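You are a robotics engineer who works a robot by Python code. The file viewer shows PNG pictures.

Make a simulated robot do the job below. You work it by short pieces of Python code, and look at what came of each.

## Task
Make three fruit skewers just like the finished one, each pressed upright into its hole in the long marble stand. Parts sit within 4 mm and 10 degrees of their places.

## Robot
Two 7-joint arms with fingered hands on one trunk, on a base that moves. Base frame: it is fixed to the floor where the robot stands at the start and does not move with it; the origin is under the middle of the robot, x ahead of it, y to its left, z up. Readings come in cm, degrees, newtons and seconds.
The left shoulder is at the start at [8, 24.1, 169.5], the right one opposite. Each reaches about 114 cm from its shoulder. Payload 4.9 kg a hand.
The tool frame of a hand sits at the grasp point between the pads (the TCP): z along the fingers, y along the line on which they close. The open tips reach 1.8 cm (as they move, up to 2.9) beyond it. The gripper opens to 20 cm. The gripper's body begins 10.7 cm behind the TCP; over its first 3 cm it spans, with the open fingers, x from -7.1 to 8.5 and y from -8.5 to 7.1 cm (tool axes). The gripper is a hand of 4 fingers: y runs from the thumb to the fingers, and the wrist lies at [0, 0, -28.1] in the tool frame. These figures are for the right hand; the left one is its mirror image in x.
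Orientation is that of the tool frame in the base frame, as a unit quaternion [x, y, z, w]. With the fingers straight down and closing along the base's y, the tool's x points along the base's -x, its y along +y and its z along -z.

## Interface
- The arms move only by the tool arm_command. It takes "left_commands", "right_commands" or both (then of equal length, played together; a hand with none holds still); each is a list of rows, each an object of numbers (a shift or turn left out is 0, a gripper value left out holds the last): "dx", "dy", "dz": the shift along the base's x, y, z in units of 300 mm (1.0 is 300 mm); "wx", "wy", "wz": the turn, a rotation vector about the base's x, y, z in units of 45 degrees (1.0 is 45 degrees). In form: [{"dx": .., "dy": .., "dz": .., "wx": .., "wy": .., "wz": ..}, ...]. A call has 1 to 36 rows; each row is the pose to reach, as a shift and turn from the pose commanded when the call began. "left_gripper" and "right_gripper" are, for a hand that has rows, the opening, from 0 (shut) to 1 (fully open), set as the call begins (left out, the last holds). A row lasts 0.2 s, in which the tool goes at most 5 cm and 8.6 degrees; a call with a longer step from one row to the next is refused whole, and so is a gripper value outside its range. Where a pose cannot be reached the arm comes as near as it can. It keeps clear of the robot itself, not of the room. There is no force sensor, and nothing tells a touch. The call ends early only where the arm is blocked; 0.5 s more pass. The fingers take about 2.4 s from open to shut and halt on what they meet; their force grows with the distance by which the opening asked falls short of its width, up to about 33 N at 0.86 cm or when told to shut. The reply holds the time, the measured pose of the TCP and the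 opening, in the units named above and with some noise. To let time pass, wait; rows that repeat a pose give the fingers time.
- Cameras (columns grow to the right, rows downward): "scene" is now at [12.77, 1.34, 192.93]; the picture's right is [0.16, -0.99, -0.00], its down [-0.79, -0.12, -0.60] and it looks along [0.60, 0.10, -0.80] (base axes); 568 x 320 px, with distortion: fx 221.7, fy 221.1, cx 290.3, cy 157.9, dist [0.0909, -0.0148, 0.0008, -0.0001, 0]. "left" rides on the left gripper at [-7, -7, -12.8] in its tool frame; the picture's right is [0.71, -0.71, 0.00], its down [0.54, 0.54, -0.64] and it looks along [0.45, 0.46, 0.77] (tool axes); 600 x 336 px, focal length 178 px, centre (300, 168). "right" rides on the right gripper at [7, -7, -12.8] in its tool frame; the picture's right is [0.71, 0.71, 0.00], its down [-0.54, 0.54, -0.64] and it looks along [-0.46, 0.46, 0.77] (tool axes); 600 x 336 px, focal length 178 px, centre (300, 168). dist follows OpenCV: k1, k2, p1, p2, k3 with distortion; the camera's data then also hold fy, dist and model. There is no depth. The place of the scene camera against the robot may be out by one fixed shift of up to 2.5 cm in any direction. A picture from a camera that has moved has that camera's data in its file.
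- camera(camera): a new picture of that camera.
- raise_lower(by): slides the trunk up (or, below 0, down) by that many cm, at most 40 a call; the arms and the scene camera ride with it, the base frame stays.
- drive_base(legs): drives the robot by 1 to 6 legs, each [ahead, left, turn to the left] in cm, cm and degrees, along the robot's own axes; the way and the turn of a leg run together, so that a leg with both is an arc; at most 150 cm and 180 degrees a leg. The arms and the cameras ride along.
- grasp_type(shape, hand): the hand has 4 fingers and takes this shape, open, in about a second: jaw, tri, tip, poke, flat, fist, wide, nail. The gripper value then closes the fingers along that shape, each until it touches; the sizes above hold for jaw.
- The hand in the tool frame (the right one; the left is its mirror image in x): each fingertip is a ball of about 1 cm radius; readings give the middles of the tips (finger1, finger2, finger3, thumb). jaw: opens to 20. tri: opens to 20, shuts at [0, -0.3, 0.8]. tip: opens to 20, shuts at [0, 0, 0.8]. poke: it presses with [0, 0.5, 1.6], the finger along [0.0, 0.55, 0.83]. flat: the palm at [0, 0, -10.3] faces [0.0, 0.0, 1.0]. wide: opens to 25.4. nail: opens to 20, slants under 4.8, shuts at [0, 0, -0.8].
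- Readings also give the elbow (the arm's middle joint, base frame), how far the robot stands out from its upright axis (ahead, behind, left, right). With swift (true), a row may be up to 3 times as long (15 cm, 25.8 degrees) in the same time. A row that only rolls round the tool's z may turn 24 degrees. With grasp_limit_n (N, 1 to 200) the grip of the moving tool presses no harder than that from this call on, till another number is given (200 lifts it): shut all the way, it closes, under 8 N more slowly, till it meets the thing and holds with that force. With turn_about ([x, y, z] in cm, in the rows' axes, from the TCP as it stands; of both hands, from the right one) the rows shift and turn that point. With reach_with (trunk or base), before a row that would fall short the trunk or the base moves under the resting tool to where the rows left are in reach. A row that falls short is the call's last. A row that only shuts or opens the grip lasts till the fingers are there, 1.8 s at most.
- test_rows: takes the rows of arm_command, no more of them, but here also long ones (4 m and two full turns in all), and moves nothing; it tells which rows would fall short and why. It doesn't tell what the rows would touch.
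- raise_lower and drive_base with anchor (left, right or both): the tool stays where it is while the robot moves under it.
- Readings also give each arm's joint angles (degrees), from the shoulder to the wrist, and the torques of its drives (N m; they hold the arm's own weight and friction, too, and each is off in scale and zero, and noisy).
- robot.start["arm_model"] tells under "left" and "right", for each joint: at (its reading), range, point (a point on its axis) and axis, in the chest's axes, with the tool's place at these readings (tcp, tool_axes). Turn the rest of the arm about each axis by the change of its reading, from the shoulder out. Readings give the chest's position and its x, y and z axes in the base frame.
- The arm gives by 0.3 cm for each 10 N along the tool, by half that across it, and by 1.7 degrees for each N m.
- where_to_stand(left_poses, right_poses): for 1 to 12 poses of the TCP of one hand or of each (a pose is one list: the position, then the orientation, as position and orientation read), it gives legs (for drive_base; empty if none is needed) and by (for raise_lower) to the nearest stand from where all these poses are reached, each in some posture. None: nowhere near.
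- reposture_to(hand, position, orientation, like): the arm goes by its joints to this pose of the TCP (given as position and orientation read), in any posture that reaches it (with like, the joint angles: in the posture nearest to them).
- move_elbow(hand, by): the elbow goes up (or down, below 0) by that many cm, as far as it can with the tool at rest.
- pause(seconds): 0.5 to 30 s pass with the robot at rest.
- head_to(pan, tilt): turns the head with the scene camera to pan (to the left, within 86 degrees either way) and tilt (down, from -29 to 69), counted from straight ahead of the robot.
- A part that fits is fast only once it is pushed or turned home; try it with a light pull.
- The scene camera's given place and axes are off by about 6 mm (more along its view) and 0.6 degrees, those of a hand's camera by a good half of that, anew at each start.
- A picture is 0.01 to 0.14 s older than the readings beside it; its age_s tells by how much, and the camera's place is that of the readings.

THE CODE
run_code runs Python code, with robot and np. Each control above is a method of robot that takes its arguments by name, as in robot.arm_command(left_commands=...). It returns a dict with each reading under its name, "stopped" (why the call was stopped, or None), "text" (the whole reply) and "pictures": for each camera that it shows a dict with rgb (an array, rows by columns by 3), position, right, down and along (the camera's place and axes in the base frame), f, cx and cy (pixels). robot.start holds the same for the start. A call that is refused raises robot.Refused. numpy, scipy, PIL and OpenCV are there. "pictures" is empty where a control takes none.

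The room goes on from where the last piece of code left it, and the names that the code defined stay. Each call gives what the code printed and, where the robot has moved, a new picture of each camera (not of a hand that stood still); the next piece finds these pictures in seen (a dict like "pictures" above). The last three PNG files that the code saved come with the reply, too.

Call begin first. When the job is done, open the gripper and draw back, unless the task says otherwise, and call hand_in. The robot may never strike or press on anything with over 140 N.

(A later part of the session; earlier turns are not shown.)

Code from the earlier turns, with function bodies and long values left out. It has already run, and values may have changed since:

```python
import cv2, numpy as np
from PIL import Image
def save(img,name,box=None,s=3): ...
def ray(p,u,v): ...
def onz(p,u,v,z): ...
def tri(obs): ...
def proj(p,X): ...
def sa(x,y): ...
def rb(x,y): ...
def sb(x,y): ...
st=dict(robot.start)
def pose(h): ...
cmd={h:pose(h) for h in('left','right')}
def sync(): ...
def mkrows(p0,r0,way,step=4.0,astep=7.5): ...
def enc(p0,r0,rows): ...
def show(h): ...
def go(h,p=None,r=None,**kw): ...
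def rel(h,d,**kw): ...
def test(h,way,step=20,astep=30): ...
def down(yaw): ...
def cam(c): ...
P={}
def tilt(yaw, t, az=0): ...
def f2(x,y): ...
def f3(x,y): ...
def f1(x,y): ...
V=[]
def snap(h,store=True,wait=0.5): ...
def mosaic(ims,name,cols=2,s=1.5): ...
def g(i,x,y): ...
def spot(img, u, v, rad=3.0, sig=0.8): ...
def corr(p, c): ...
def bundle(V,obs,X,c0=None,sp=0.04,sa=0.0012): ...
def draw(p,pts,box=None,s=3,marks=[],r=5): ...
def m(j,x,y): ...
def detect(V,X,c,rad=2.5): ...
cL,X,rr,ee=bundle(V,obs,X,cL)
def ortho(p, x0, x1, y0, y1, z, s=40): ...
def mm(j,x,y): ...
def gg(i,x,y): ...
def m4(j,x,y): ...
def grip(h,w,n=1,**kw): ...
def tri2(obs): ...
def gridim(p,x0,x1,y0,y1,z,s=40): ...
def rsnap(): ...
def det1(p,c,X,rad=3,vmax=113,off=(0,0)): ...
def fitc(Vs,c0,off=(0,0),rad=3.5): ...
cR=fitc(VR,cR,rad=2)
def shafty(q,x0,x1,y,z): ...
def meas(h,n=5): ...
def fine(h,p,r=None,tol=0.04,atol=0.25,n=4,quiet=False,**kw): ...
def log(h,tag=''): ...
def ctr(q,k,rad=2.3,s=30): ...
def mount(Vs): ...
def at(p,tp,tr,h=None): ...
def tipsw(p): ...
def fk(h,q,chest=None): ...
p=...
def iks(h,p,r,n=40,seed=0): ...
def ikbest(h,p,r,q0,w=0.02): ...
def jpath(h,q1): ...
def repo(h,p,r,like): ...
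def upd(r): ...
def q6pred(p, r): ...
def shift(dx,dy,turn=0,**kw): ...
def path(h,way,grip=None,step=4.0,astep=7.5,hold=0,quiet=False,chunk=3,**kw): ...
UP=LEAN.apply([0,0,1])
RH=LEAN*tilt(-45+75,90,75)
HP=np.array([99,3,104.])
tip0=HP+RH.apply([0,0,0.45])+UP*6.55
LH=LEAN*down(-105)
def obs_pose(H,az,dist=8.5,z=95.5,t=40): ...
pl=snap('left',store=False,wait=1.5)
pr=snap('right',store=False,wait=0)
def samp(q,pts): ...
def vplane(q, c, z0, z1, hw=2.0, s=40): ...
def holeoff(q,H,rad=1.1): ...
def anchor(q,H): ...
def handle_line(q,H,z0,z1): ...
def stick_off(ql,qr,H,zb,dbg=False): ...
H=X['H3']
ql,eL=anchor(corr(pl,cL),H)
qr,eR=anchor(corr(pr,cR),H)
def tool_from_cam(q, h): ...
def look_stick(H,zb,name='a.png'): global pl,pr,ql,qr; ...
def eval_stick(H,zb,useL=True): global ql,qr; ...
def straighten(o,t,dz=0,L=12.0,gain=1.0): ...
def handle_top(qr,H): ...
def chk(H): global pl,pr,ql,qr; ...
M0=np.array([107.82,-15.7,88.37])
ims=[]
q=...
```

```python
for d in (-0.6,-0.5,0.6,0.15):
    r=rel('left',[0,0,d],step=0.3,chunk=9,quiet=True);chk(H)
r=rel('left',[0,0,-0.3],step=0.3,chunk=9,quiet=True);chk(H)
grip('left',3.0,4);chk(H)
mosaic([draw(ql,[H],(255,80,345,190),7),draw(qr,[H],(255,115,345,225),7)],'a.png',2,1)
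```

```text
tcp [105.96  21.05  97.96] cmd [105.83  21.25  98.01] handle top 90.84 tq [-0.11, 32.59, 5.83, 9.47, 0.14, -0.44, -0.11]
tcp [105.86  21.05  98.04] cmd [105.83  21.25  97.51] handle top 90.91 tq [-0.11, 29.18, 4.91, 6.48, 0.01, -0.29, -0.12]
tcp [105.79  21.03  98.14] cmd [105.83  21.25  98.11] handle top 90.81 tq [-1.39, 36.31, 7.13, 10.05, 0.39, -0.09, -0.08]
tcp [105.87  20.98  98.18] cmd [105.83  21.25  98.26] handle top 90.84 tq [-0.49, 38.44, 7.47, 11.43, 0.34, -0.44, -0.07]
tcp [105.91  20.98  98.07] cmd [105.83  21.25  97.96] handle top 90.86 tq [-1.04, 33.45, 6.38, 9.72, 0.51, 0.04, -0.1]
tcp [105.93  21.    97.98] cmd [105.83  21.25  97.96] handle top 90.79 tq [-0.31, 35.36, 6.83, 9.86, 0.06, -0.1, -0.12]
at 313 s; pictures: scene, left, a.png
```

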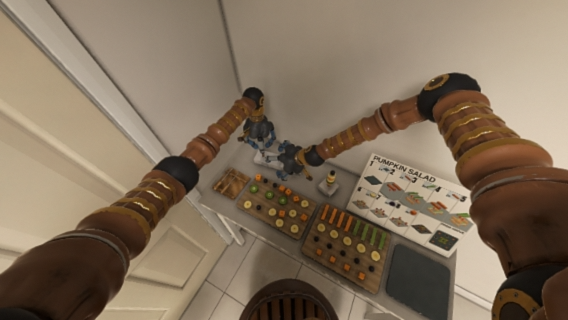

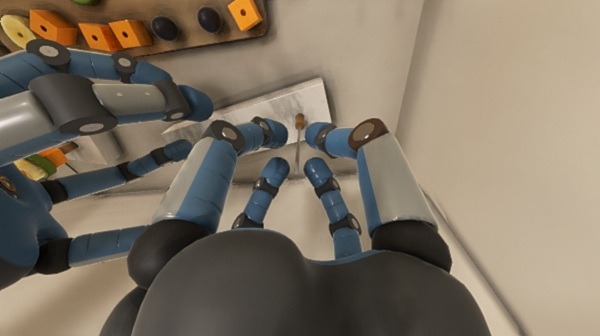

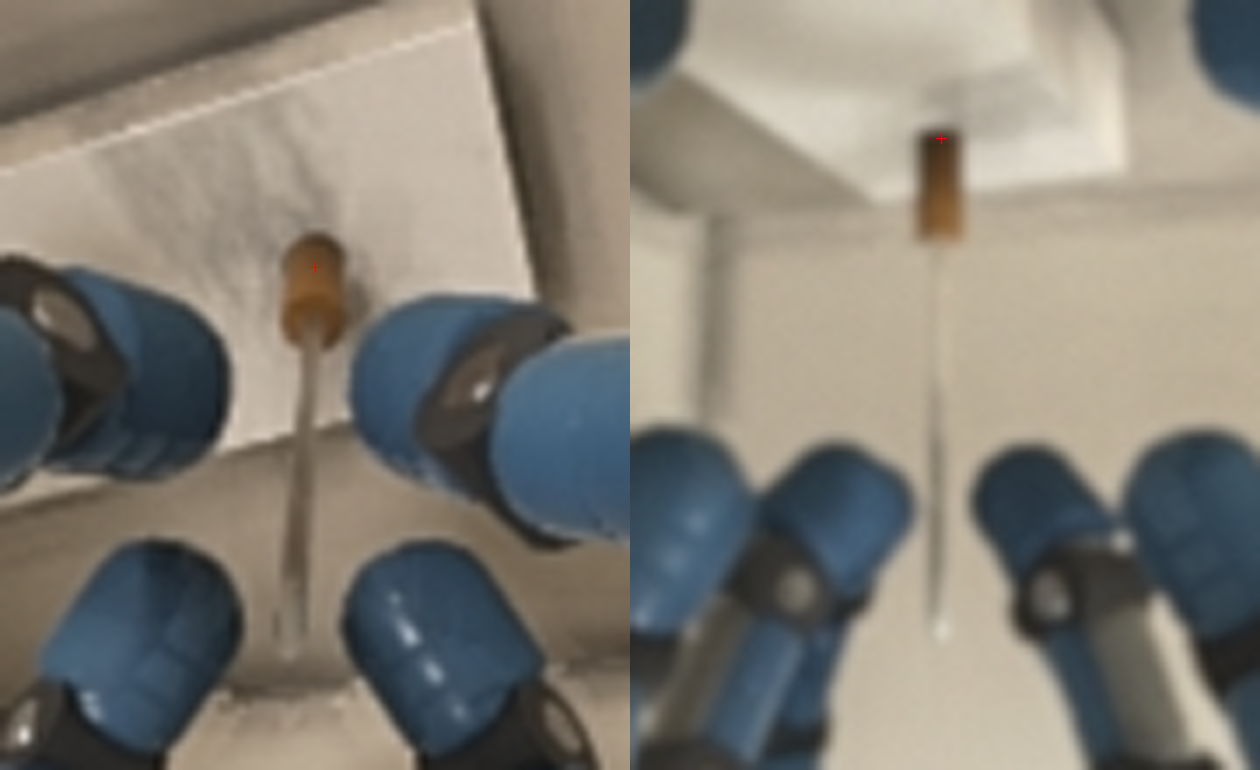

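```python
def park_left():
    r=go('left',[cmd['left'][0][0],cmd['left'][0][1],103.5],down(-135),step=2,grip=3/20)
    r=go('left',[96,cmd['left'][0][1]-2,102],tilt(-130,8,0),step=3)
    r=go('left',[84,8,98],tilt(-125,8,0),step=3)
    r=go('left',[63,3,94],down(-125),step=3)
r=path('right',[([100,2,100],tilt(35,30,80)),([94,-4,102],down(10))],step=3,astep=6,grip=2.6/20)
park_left()
print(st['chest position'],st['robot x, y, heading'])
```

```text
right t 315.6 p [ 93.84  -4.04 101.98] err [-0.16 -0.04 -0.02] aerr [-0.25  0.21  0.33] w 2.64 elb [108.28, -33.99, 155.22] q [22.2, 86.9, -127.9, 105.6, 74.6, -54.8, 23.7]
left t 316.7 p [105.98  21.08 103.44] err [ 0.15 -0.17 -0.06] aerr [0.11 0.04 0.18] w 2.99 elb [63.91, 16.87, 132.07] q [14.2, 48.1, -55.1, 63.0, 37.5, -94.1, -46.5]
left t 318.6 p [ 95.92  19.15 101.74] err [-0.08 -0.1  -0.26] aerr [-0.15  0.21 -0.22] w 2.99 elb [51.03, 14.45, 122.82] q [33.4, 30.8, -60.7, 90.4, 28.0, -96.8, -43.5]
left t 321.1 p [83.94  7.66 98.05] err [-0.06 -0.34  0.05] aerr [-0.12  0.05 -0.08] w 2.99 elb [42.23, -7.96, 115.6] q [57.1, -2.7, -70.3, 111.4, 0.4, -103.0, -56.4]
left t 326.1 p [63.1   2.98 94.29] err [ 0.1  -0.02  0.29] aerr [-0.15 -0.46 -0.08] w 2.99 elb [51.77, -36.5, 129.34] q [75.1, -50.1, -41.2, 126.5, -29.8, -85.2, -112.7]
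[45.99, -31.32, 160.46] [45.59, -31.41, 34.4]
at 326 s; pictures: scene, right, left
```

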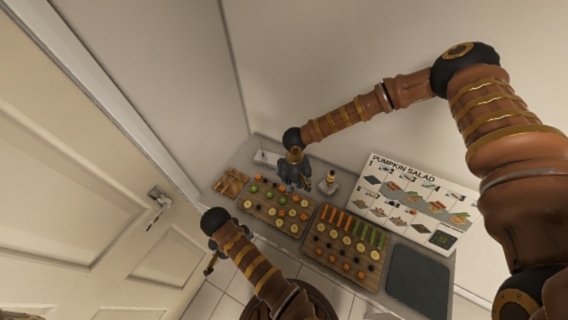

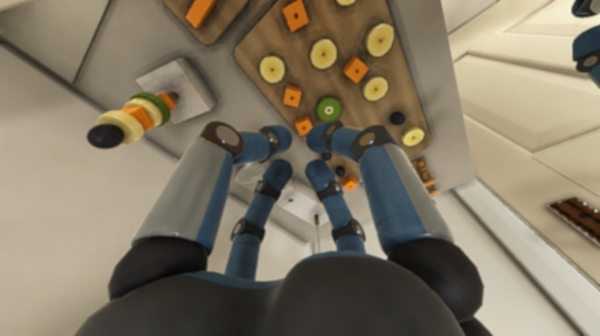

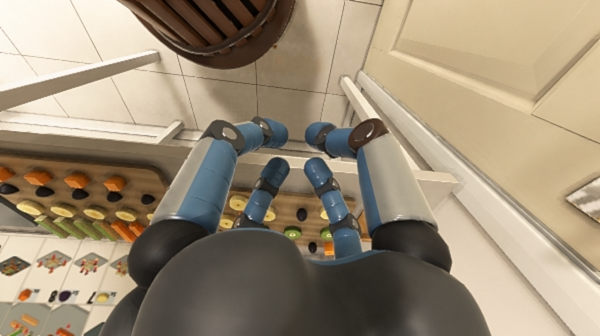

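```python
r=shift(0.5,11)
try: upd(robot.move_elbow(hand='right',by=-18))
except robot.Refused as e: print(e)
show('right')
r=path('right',[([90,14,100],down(-20)),([86,26.15,95],down(-44.6))],step=3,astep=6)
def hover_stick(y,rot):
    global p,q
    r=go('right',np.array([85.62,y,87.2])-rot.apply([0,0,3.3]),rot,step=2)
    p=snap('right',store=False,wait=1.2);q=corr(p,cR);tp,tr=tool_from_cam(q,'right')
    ys=shafty(q,84,91,y,87.2);c=tp+tr.apply([0,0,3.3])
    im=ortho(q,81.5,85,ys-0.5,ys+0.5,87.2,40).astype(float);sat=((im[...,0]-im[...,2])/(im[...,0]+5))[:,12:28].mean(1)
    xs=85-(np.arange(len(sat))+.5)/40;xsh=xs[np.argmax(sat>(sat.max()+sat.min())/2)]
    print('shaft y',ys,'shoulder x',xsh,'aim',c,'off',np.array([xsh+2.15,ys,87.1])-c)
    Image.fromarray(draw(q,[c],(220,40,380,220),5)).save('a.png')
    return np.array([xsh+2.15,ys,87.1])-c
e=hover_stick(26.2,down(-44.6))
```

```text
left t 328.9 p [63.64 14.01 94.22] err [0. 0. 0.] aerr [0. 0. 0.] w 2.99 elb [52.47, -25.8, 129.13] q [75.2, -50.0, -41.6, 126.2, -30.6, -85.3, -112.3]
right t 328.9 p [ 94.5    6.78 102.11] err [0. 0. 0.] aerr [0. 0. 0.] w 2.64 elb [108.64, -23.19, 155.38] q [22.1, 86.6, -128.0, 104.8, 74.8, -54.6, 23.1]
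[45.52, -21.0, 34.5] [46.33, -20.17, 160.36]
right t 330.7 p [ 94.53   6.79 102.13] err [0.03 0.01 0.02] aerr [-0.01  0.11 -0.11] w 2.64 elb [104.35, -32.54, 137.3] q [35.9, 60.8, -106.7, 104.7, 57.5, -83.2, 9.5]
right t 333.9 p [85.7  26.52 95.27] err [-0.3   0.37  0.27] aerr [-0.06  0.15 -0.07] w 2.64 elb [92.69, -13.59, 131.7] q [1.8, 49.6, -84.4, 71.5, 49.9, -82.1, 59.3]
right t 335.0 p [85.35 26.69 90.51] err [-0.27  0.49  0.01] aerr [-0.06  0.15 -0.07] w 2.64 elb [90.79, -13.0, 130.56] q [-1.4, 47.9, -84.5, 64.2, 49.4, -76.8, 57.2]
shaft y 25.285073186381293 shoulder x 83.5875 aim [85.45 26.76 87.3 ] off [ 0.29 -1.48 -0.2 ]
at 336 s; pictures: scene, right, left, a.png
```

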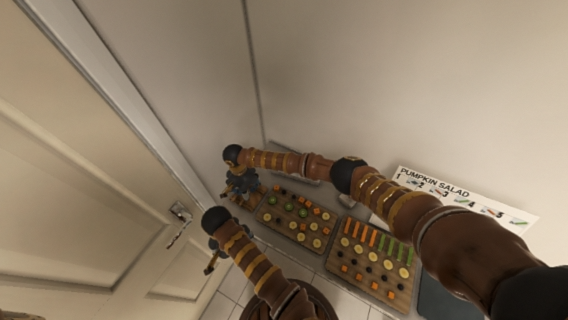

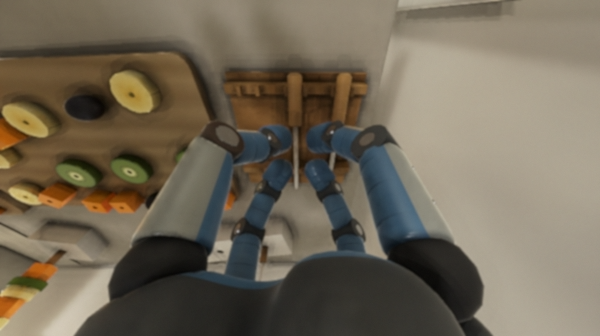

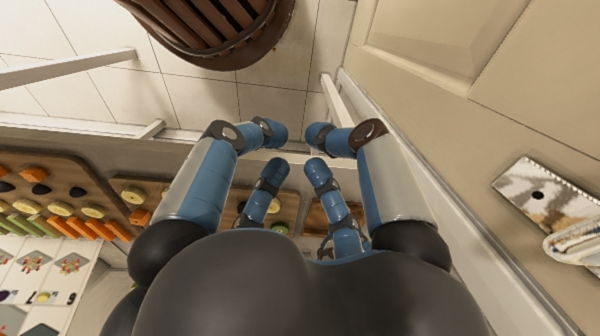

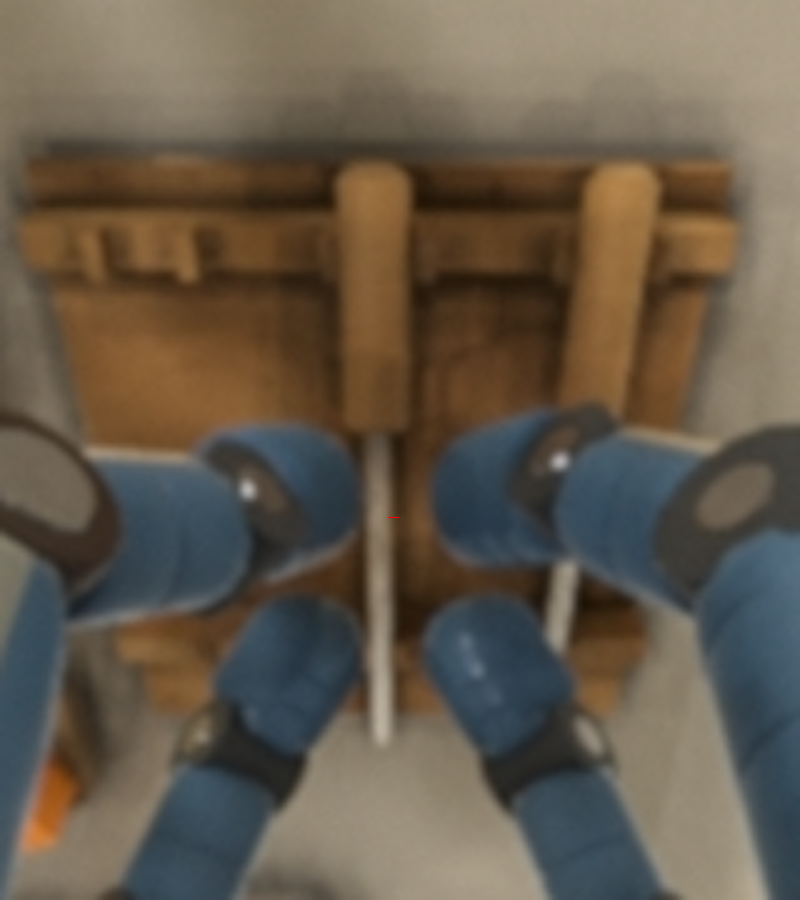

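```python
def shafty(q,x0,x1,y,z):
    im=ortho(q,x0,x1,y-1.2,y+1.2,z,50).astype(float)
    pr=np.median(im.min(2),0);ys=y+1.2-(np.arange(len(pr))+.5)/50
    w=np.clip(pr-(pr.max()+np.median(pr))/2,0,None);return (w*ys).sum()/w.sum()
def stick_err(y):
    global p,q
    p=snap('right',store=False,wait=0.8);q=corr(p,cR);tp,tr=tool_from_cam(q,'right')
    ys=shafty(q,84,91,y,87.2);zt=tr.apply([0,0,1]);c=tp+zt*(87.2-tp[2])/zt[2]
    im=ortho(q,81.5,85,ys-0.5,ys+0.5,87.2,40).astype(float);sat=((im[...,0]-im[...,2])/(im[...,0]+5))[:,12:28].mean(1)
    xs=85-(np.arange(len(sat))+.5)/40;xsh=xs[np.argmax(sat>(sat.max()+sat.min())/2)]
    e=np.array([xsh+2.15-c[0],ys-c[1],0]);print('shaft y',ys,'shoulder',xsh,'err',e,'tcp',tp);return e,tp
e,tp=stick_err(26.2);r=rel('right',e+[0,0,-0.3],quiet=True)
e,tp=stick_err(26.2)
assert np.abs(e).max()<0.25
r=rel('right',e*0.7+[0,0,87.9-tp[2]],step=0.8);p=snap('right',store=False);i1=p['rgb']
grip('right',0,6,grasp_limit_n=15);p=snap('right',store=False);i2=p['rgb'];print(p['w'],p['tips'])
r=rel('right',[0,0,1.2],step=0.4,quiet=True);r=rel('right',[0,0,2.0],step=0.6);p=snap('right',store=False)
mosaic([i[40:220,220:380] for i in (i1,i2,p['rgb'])],'a.png',3,3.5)
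```

```text
shaft y 26.476396396396396 shoulder 83.5625 err [ 0.25 -0.29  0.  ] tcp [85.47 26.76 90.6 ]
shaft y 26.387037037037036 shoulder 83.5375 err [-0.06  0.04  0.  ] tcp [85.75 26.35 90.27]
right t 339.3 p [85.74 26.45 87.79] err [-0.09  0.51 -0.04] aerr [-0.06  0.15 -0.07] w 2.64 elb [89.64, -12.52, 130.3] q [-2.9, 46.7, -84.0, 60.1, 48.8, -73.9, 55.5]
0.81 [[ 1.27  0.07  0.7 ]
 [ 0.16  1.21  0.71]
 [-1.09 -0.05  0.74]
 [-0.02 -1.15  0.7 ]]
right t 344.5 p [85.72 26.32 90.99] err [-0.11  0.38 -0.04] aerr [ 0.    0.   -0.07] w 0.84 elb [91.42, -13.74, 130.49] q [0.1, 48.0, -85.2, 66.1, 49.3, -77.5, 57.7]
at 345 s; pictures: scene, right, a.png
```

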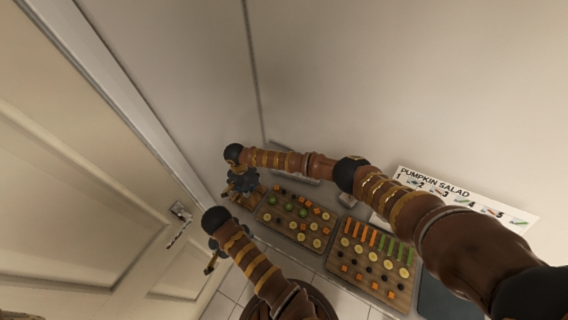

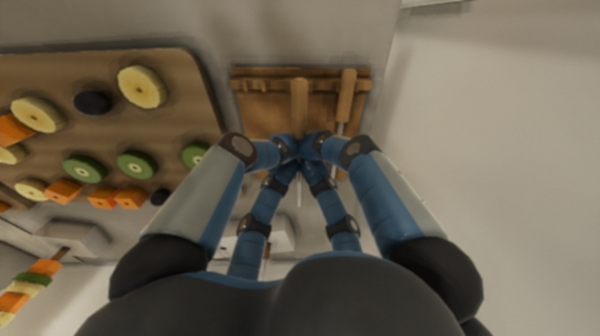

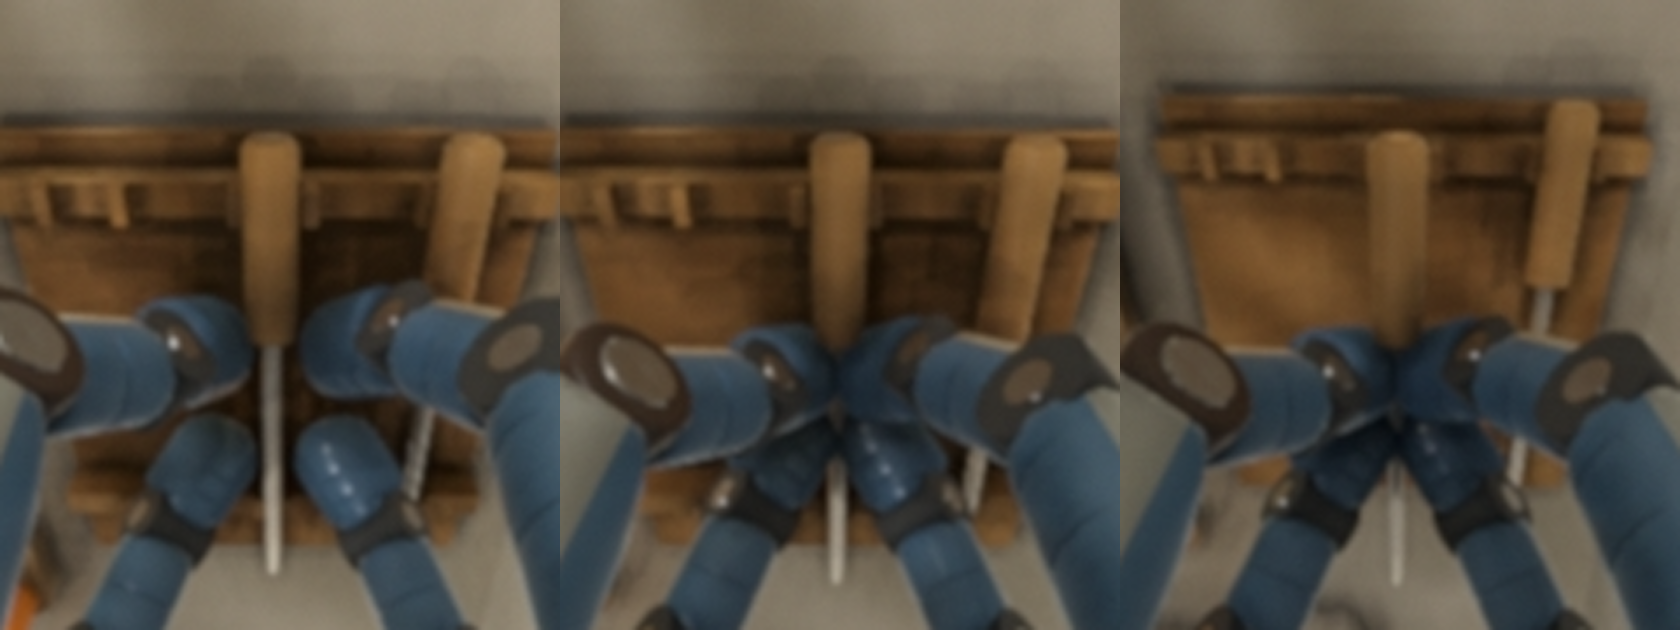

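```python
def resync(h):
    upd(robot.pause(seconds=0.7));cmd[h]=pose(h)
def to_pass():
    r=go('right',[88,21,99],down(-30),step=3)
    r=shift(-0.5,-11)
    r=upd(robot.raise_lower(by=165-st['chest position'][2]));upd(robot.pause(seconds=0.7));sync()
    r=go('right',[96,7,104],down(30),step=3,astep=6)
    r=go('right',[98,6,104],tilt(30,45,75),step=3,astep=6)
    assert st['right_elbow'][0]<112
    r=go('right',HP+[0,1,0],RH,step=3,astep=6)
    upd(robot.pause(seconds=0.7))
    if np.degrees((pose('right')[1]*RH.inv()).magnitude())>1: resync('right')
    r=go('right',HP,RH)
to_pass()
b=ikbest('left',np.array([82,8,104.]),tilt(-115,15,0),[20,10,-45,110,10,-105,-30]);print(b.round(0));jpath('left',b[:7])
```

```text
right t 346.2 p [87.84 21.16 99.12] err [-0.16  0.16  0.12] aerr [0.06 0.22 0.09] w 0.91 elb [96.9, -18.94, 132.32] q [12.9, 51.1, -90.4, 85.0, 51.2, -86.4, 47.7]
left t 348.9 p [63.2   3.32 94.12] err [0. 0. 0.] aerr [0. 0. 0.] w 2.99 elb [51.64, -35.98, 128.81] q [75.3, -49.9, -41.6, 126.2, -30.7, -85.3, -112.3]
right t 348.9 p [87.1  10.59 98.99] err [0. 0. 0.] aerr [0. 0. 0.] w 0.84 elb [96.21, -29.46, 132.19] q [12.7, 51.2, -90.4, 84.9, 51.1, -86.6, 47.9]
[45.12, -30.79, 34.6] [45.76, -30.72, 160.39]
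right t 353.3 p [ 96.04   7.08 103.89] err [ 0.04  0.08 -0.11] aerr [-0.25  0.05 -0.34] w 0.9 elb [101.97, -33.04, 142.31] q [19.8, 60.8, -100.1, 84.1, 61.2, -78.5, -15.4]
right t 356.2 p [ 97.93   5.63 103.94] err [-0.07 -0.37 -0.06] aerr [-0.13  0.25  0.05] w 0.94 elb [96.33, -53.86, 133.36] q [54.4, 47.2, -117.0, 104.6, 15.9, -42.0, -7.7]
right t 358.5 p [ 98.99   3.7  103.88] err [-0.01 -0.3  -0.12] aerr [-0.22  0.12 -0.13] w 0.83 elb [72.9, -54.64, 121.64] q [99.3, 17.2, -129.8, 78.0, -16.0, 30.4, -33.7]
right t 359.7 p [ 98.92   2.87 103.81] err [-0.08 -0.13 -0.19] aerr [-0.18  0.22 -0.01] w 0.83 elb [73.21, -55.6, 122.02] q [99.3, 18.7, -131.0, 78.7, -13.1, 30.3, -35.4]
[  0.  -6. -12. 117.   5. -97. -47.  38.  -8. 120.  18.   0.]
0.0 [62.95  3.26 98.85] [ 0.  0. -1.] elb [ 51.66 -36.08 133.75]
0.17 [61.16  4.1  96.83] [-0.01  0.02 -1.  ] elb [ 44.17 -33.99 129.78]
0.33 [61.15  6.28 95.92] [ 0.01  0.05 -1.  ] elb [ 38.28 -29.78 126.44]
0.5 [63.4   8.81 96.17] [ 0.04  0.07 -1.  ] elb [ 34.58 -24.19 123.77]
0.67 [67.97 10.6  97.6 ] [ 0.1   0.08 -0.99] elb [ 33.38 -18.08 121.81]
0.83 [ 74.44  10.6  100.22] [ 0.18  0.06 -0.98] elb [ 34.64 -12.36 120.59]
1.0 [ 82.   8. 104.] [ 0.26  0.   -0.97] elb [ 38.03  -7.88 120.12]
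at 360 s; pictures: scene, right, left
```

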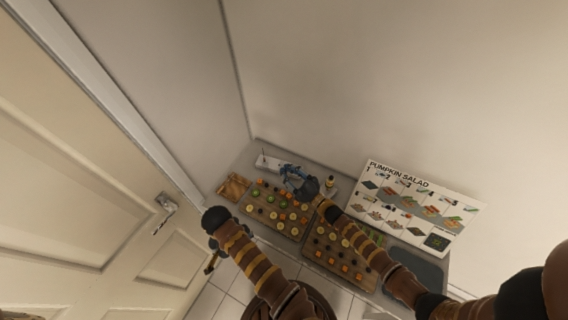

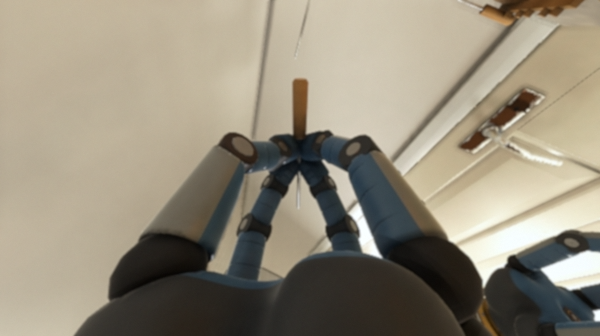

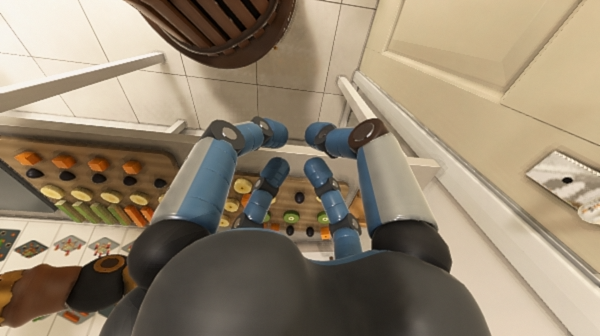

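```python
def approach_pass():
    global tip0,pl,pr,ql,qr
    r=repo('left',[82,8,104.],tilt(-115,15,0),[0,2,-14,117,0,-97,-45])
    pr=snap('right',store=False,wait=0)
    tip0=HP+RH.apply([0,0,0.45])+UP*6.85
    r=go('left',[89,8,112],LH,step=3)
    r=go('left',tip0+UP*3.5,LH,step=3,grip=4/20)
    pl=snap('left',store=False,wait=1);pr=snap('right',store=False,wait=0)
    ql,qr=corr(pl,cL),corr(pr,cR)
    tp,tr=tool_from_cam(ql,'left')
    pts=[tp+tr.apply([0,0,d]) for d in (3.5,5.7)]
    mosaic([draw(ql,pts,(260,100,340,180),10),draw(qr,pts,(260,150,340,230),10)],'a.png',2,1)
approach_pass()
```

```text
left t 366.5 p [ 82.04   8.14 103.88] err [ 0.04  0.14 -0.12] aerr [-0.06  0.11  0.03] w 2.99 elb [37.89, -7.39, 120.01] q [-3.6, -6.5, -8.1, 117.6, 4.9, -97.2, -46.6]
left t 368.3 p [ 89.07   8.3  111.94] err [ 0.07  0.3  -0.06] aerr [0.06 0.26 0.23] w 2.99 elb [44.96, -3.54, 120.56] q [-5.3, 4.5, -10.4, 117.4, 6.3, -105.5, -31.0]
left t 369.5 p [ 95.97   3.54 113.92] err [-0.12  0.11 -0.01] aerr [0.06 0.26 0.23] w 3.91 elb [50.99, -2.0, 122.17] q [-10.6, 12.2, -13.9, 110.8, 5.9, -105.8, -22.3]
at 371 s; pictures: scene, left, a.png
```

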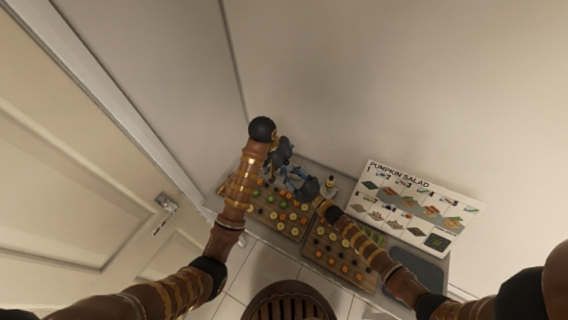

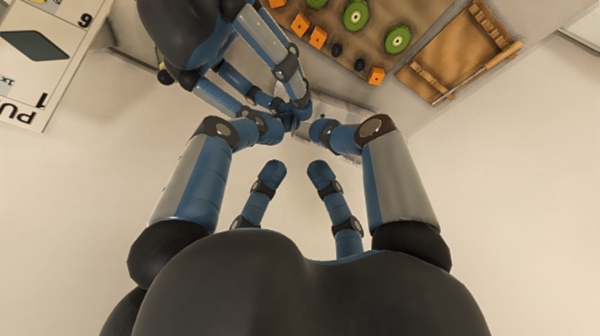

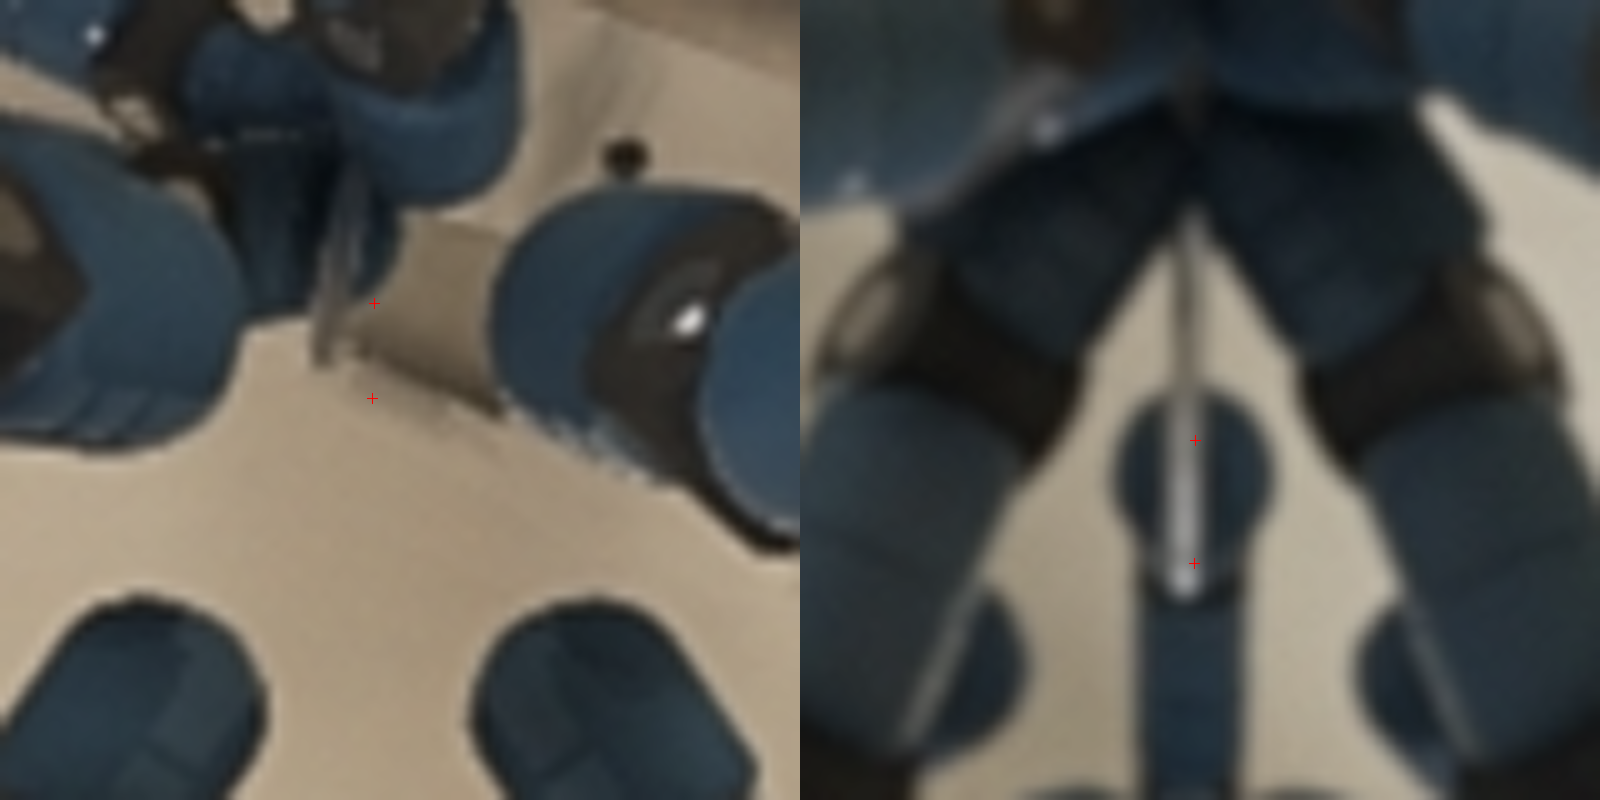

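```python
def take(lt,rt,lb,rb):
    global pl,pr
    fl=lambda x,y:(ql,260+(x+.5)/10-.5,100+(y+.5)/10-.5);fr=lambda x,y:(qr,260+(x+.5)/10-.5,150+(y+.5)/10-.5)
    T,res=tri([fl(*lt),fr(*rt)])
    ns=[]
    for a,b in ((fl(*lt),fl(*lb)),(fr(*rt),fr(*rb))): ns.append(np.cross(ray(*a)[1],ray(*b)[1]))
    d=np.cross(*ns);d/=np.linalg.norm(d)*np.sign(d[2])
    tp,tr=tool_from_cam(ql,'left');print('tip',T,res,'dir',d,'UP',UP,'in tool',tr.inv().apply(T-tp))
    gpt=T-d*2.3;e=gpt-(tp+tr.apply([0,0,0.8]));return e
e=take((322,366),(384,600),(350,180),(388,220));print(e,e-UP*(e@UP),e@UP)
```

```text
tip [ 97.03   3.01 110.61] [0.01, 0.01] dir [-0.3  -0.05  0.95] UP [-0.29  0.    0.96] in tool [-0.63  0.13  3.6 ]
[ 1.46 -0.53 -4.89] [-0.03 -0.53 -0.01] -5.101423838146876
at 371 s; pictures: none, as the robot has not moved
```

```python
def do_take(e):
    global pl,pr
    r=rel('left',e-UP*(e@UP),grip=2.6/20,hold=2,quiet=True)
    r=rel('left',UP*(e@UP),step=1.5,chunk=9)
    pl=snap('left',store=False,wait=0.6);pr=snap('right',store=False,wait=0)
    ims=[pl['rgb'][80:220,220:380],pr['rgb'][80:220,220:380]]
    grip('left',0,6,grasp_limit_n=6)
    pl=snap('left',store=False,wait=0.6);pr=snap('right',store=False,wait=0);show('left');print(pl['tips'])
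    ims+=[pl['rgb'][80:220,220:380],pr['rgb'][80:220,220:380]]
    mosaic(ims,'a.png',2,4)
do_take(e)
```

```text
left t 373.4 p [ 97.52   2.98 108.82] err [-0.03  0.08 -0.22] aerr [0.06 0.26 0.23] w 2.62 elb [49.99, -2.51, 121.99] q [-11.3, 11.2, -14.4, 104.6, 5.3, -98.5, -22.0]
left t 376.8 p [ 97.52   2.99 108.78] err [-0.03  0.09 -0.26] aerr [0.06 0.26 0.23] w 0.0 elb [49.99, -2.51, 121.99] q [-11.3, 11.2, -14.4, 104.5, 5.2, -98.4, -22.0]
[[-0.89 -0.04  0.93]
 [ 0.03  1.02  0.95]
 [ 1.01 -0.04  0.71]
 [-0.02 -0.85  0.88]]
at 377 s; pictures: scene, left, a.png
```

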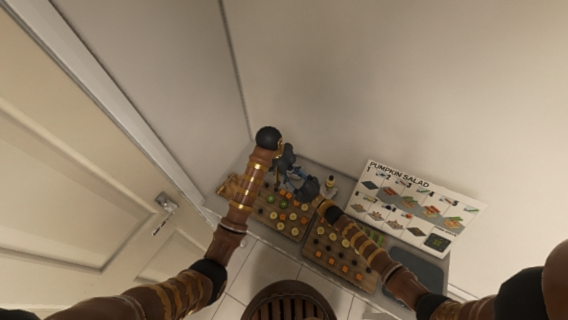

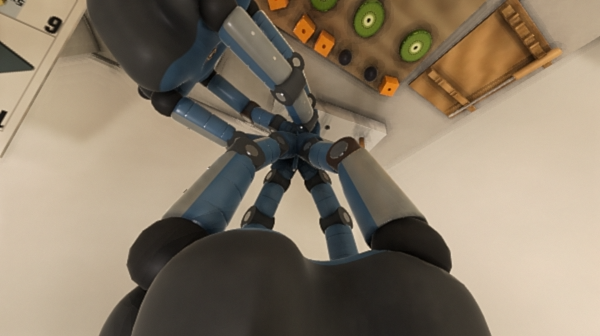

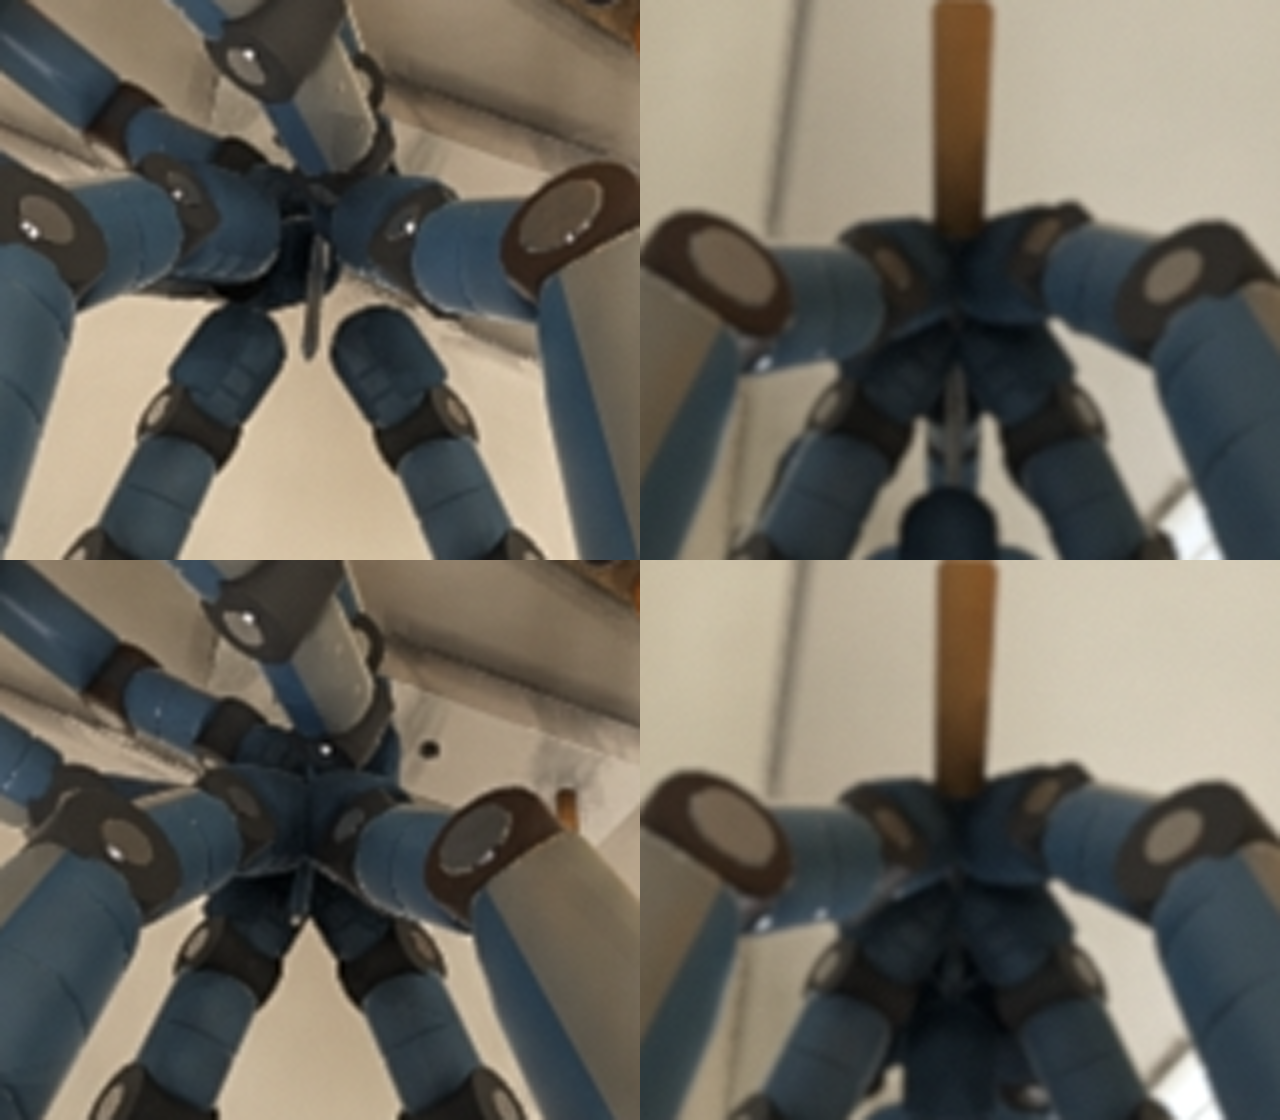

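```python
def to_hole(H,az):
    grip('right',2.0,3);grip('right',4.0,3)
    r=rel('right',-7*RH.apply([0,0,1]),step=2)
    r=go('left',[H[0],H[1],104.5],down(az-90-135),step=2.5,astep=5,chunk=4)
    op,orr=obs_pose(H,az,12,95.5)
    r=path('right',[([op[0]-1.5,op[1]-2,101],tilt(-45+az,60,az)),(op,orr)],step=3,astep=6,grip=9/20)
    r=go('left',[H[0],H[1],102.5],hold=1)
H=X['H2'];to_hole(H,65)
REF=['H2','H2'];o,t,gp=eval_stick(H,90.6)
```

```text
right t 381.0 p [ 97.27  -3.61 103.49] err [0.   0.15 0.02] aerr [0.08 0.3  0.05] w 3.95 elb [76.03, -62.42, 124.5] q [99.6, 29.0, -139.9, 83.3, 7.5, 33.2, -49.6]
left t 384.9 p [107.72  12.77 104.45] err [-0.07  0.15 -0.05] aerr [0.07 0.25 0.04] w 0.0 elb [66.61, 5.37, 132.37] q [-8.4, 38.0, -20.1, 60.5, 12.2, -96.6, -78.5]
right t 387.8 p [102.53   1.64  95.41] err [-0.19 -0.11 -0.09] aerr [ 0.01  0.1  -0.24] w 8.96 elb [78.47, -52.69, 122.62] q [76.1, 20.0, -110.1, 95.1, 15.2, -48.0, -39.6]
left t 388.5 p [107.73  12.59 102.61] err [-0.06 -0.03  0.11] aerr [0.07 0.25 0.15] w 0.0 elb [66.34, 5.28, 132.23] q [-8.8, 37.9, -20.2, 57.8, 12.2, -93.9, -78.5]
anch [-0.09  0.14] [-0.02 -0.03] handle off [0.7  0.22] tilt [-3.79 -2.3 ] grip off [-0.04 -0.09] gz 101.65 handle z 90.89 95.24
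at 390 s; pictures: scene, right, left, a.png
```

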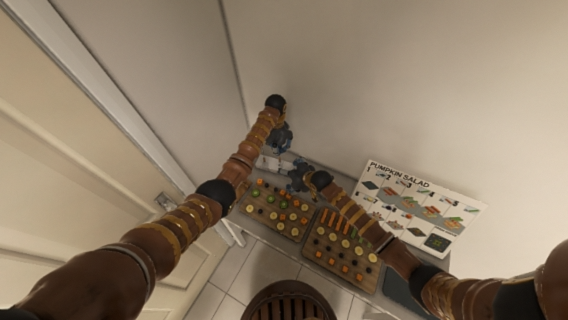

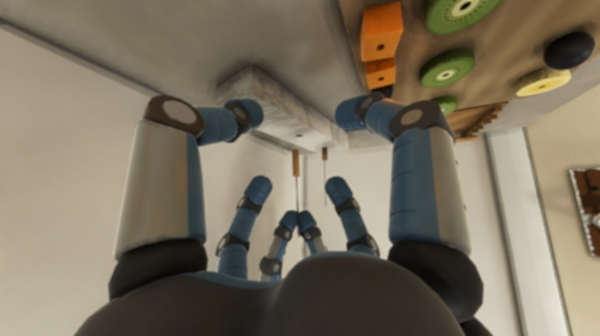

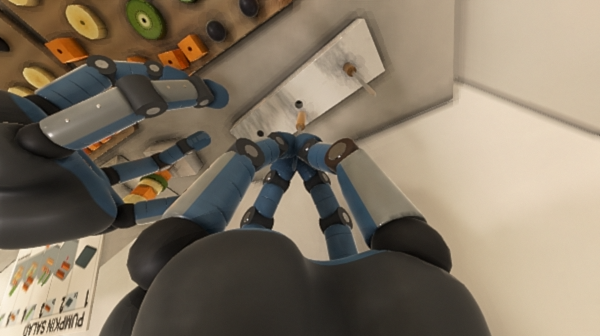

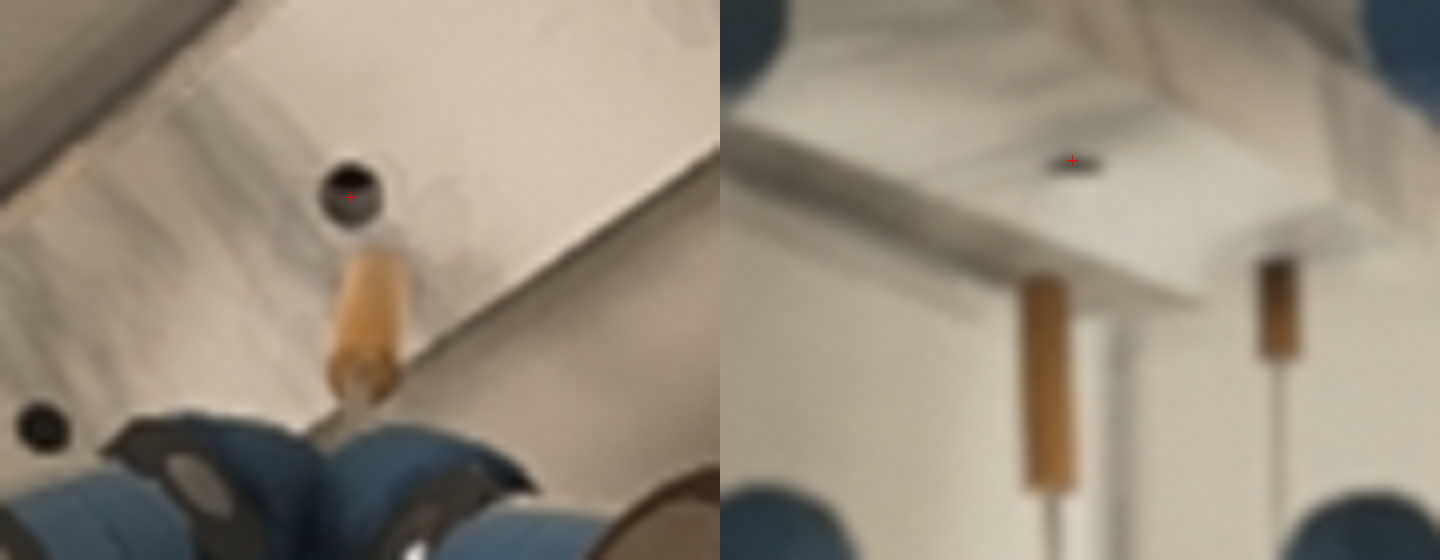

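```python
r=straighten(o,np.array([-4.0,-2.0]),-0.3,L=11.7);o,t,gp=eval_stick(H,90.5)
r=straighten(o,t*0.5,-0.9,L=11.7);REF=['H1','H2'];o,t,gp=eval_stick(H,89.6)
```

```text
left t 390.4 p [107.84  12.75 102.18] err [ 0.   -0.03 -0.06] aerr [-0.2  -0.08  0.18] w 0.0 elb [68.73, 5.84, 134.37] q [-9.9, 42.1, -19.4, 49.7, 14.2, -94.2, -79.7]
anch [ 0.23 -0.1 ] [0.04 0.06] handle off [ 0.08 -0.05] tilt [-0.49 -0.09] grip off [-0.23  0.16] gz 101.38 handle z 90.41 94.71
left t 392.2 p [107.66  12.88 101.39] err [-0.14  0.05  0.05] aerr [-0.1   0.04  0.17] w 0.0 elb [69.02, 5.79, 134.39] q [-10.2, 42.3, -19.4, 48.2, 14.3, -93.0, -79.8]
anch [0.62 0.  ] [-0.05 -0.03] handle off [-0.14 -0.18] tilt [-1.11 -0.18] grip off [-0.76  0.11] gz 100.59 handle z 89.69 93.91
at 393 s; pictures: scene, left, a.png
```

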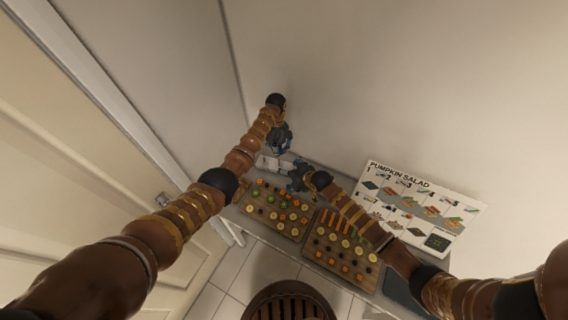

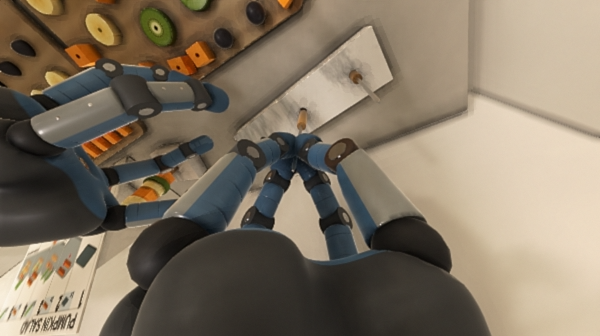

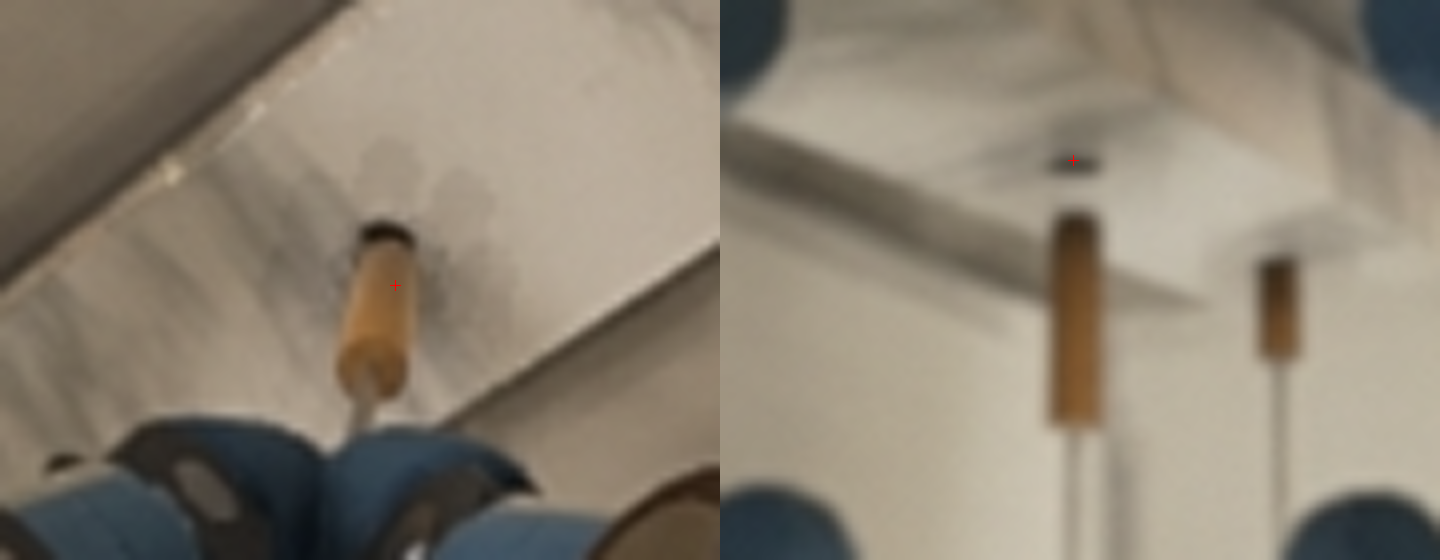

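```python
REF=['H2','H2'];r=rel('left',[0,0,-0.5],quiet=True,hold=1);o,t,gp=eval_stick(H,89.1)
```

```text
anch [0.31 0.16] [0.12 0.22] handle off [-0.    0.02] tilt [-1.52 -0.54] grip off [-0.27  0.01] gz 99.99 handle z 89.06 93.34
at 395 s; pictures: scene, left, a.png
```

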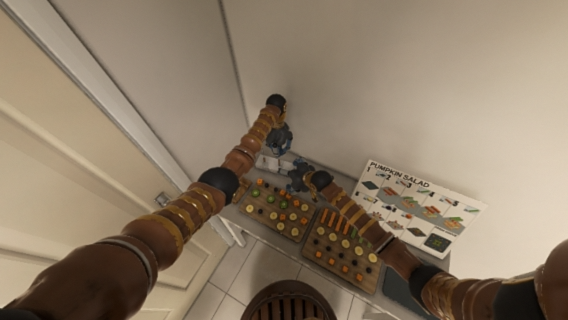

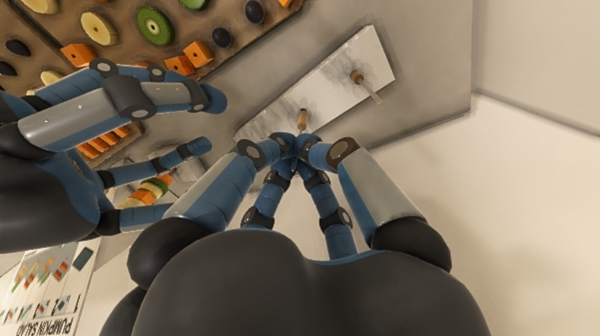

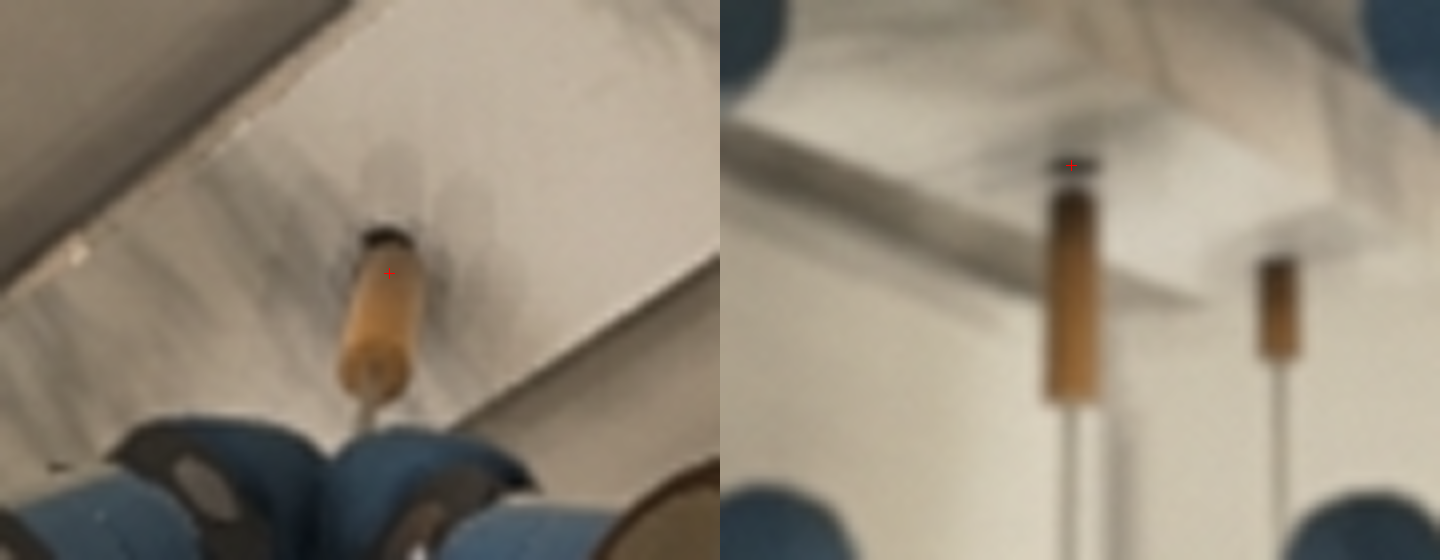

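```python
def insert(H,n=6):
    global tops
    chk(H);top=handle_top(qr,H)
    for d in (1.0,0.6,0.5,0.35)[:n]:
        r=rel('left',[0,0,-d],step=0.3,chunk=9,quiet=True);chk(H);t2=handle_top(qr,H)
        if top-t2<d-0.3: print('does not follow');break
        top=t2
    mosaic([draw(ql,[H],(255,80,345,170),8),draw(qr,[H],(255,115,345,205),8)],'a.png',2,1)
insert(H)
```

```text
tcp [107.88  12.76 100.79] cmd [107.8   12.83 100.84] handle top 93.39 tq [-0.34, 36.47, 2.55, 12.3, 0.09, -0.18, 0.02]
tcp [107.92  12.78 100.15] cmd [107.8   12.83  99.84] handle top 92.89 tq [0.0, 31.37, 1.72, 9.58, -0.18, 0.0, -0.06]
does not follow
at 397 s; pictures: scene, left, a.png
```

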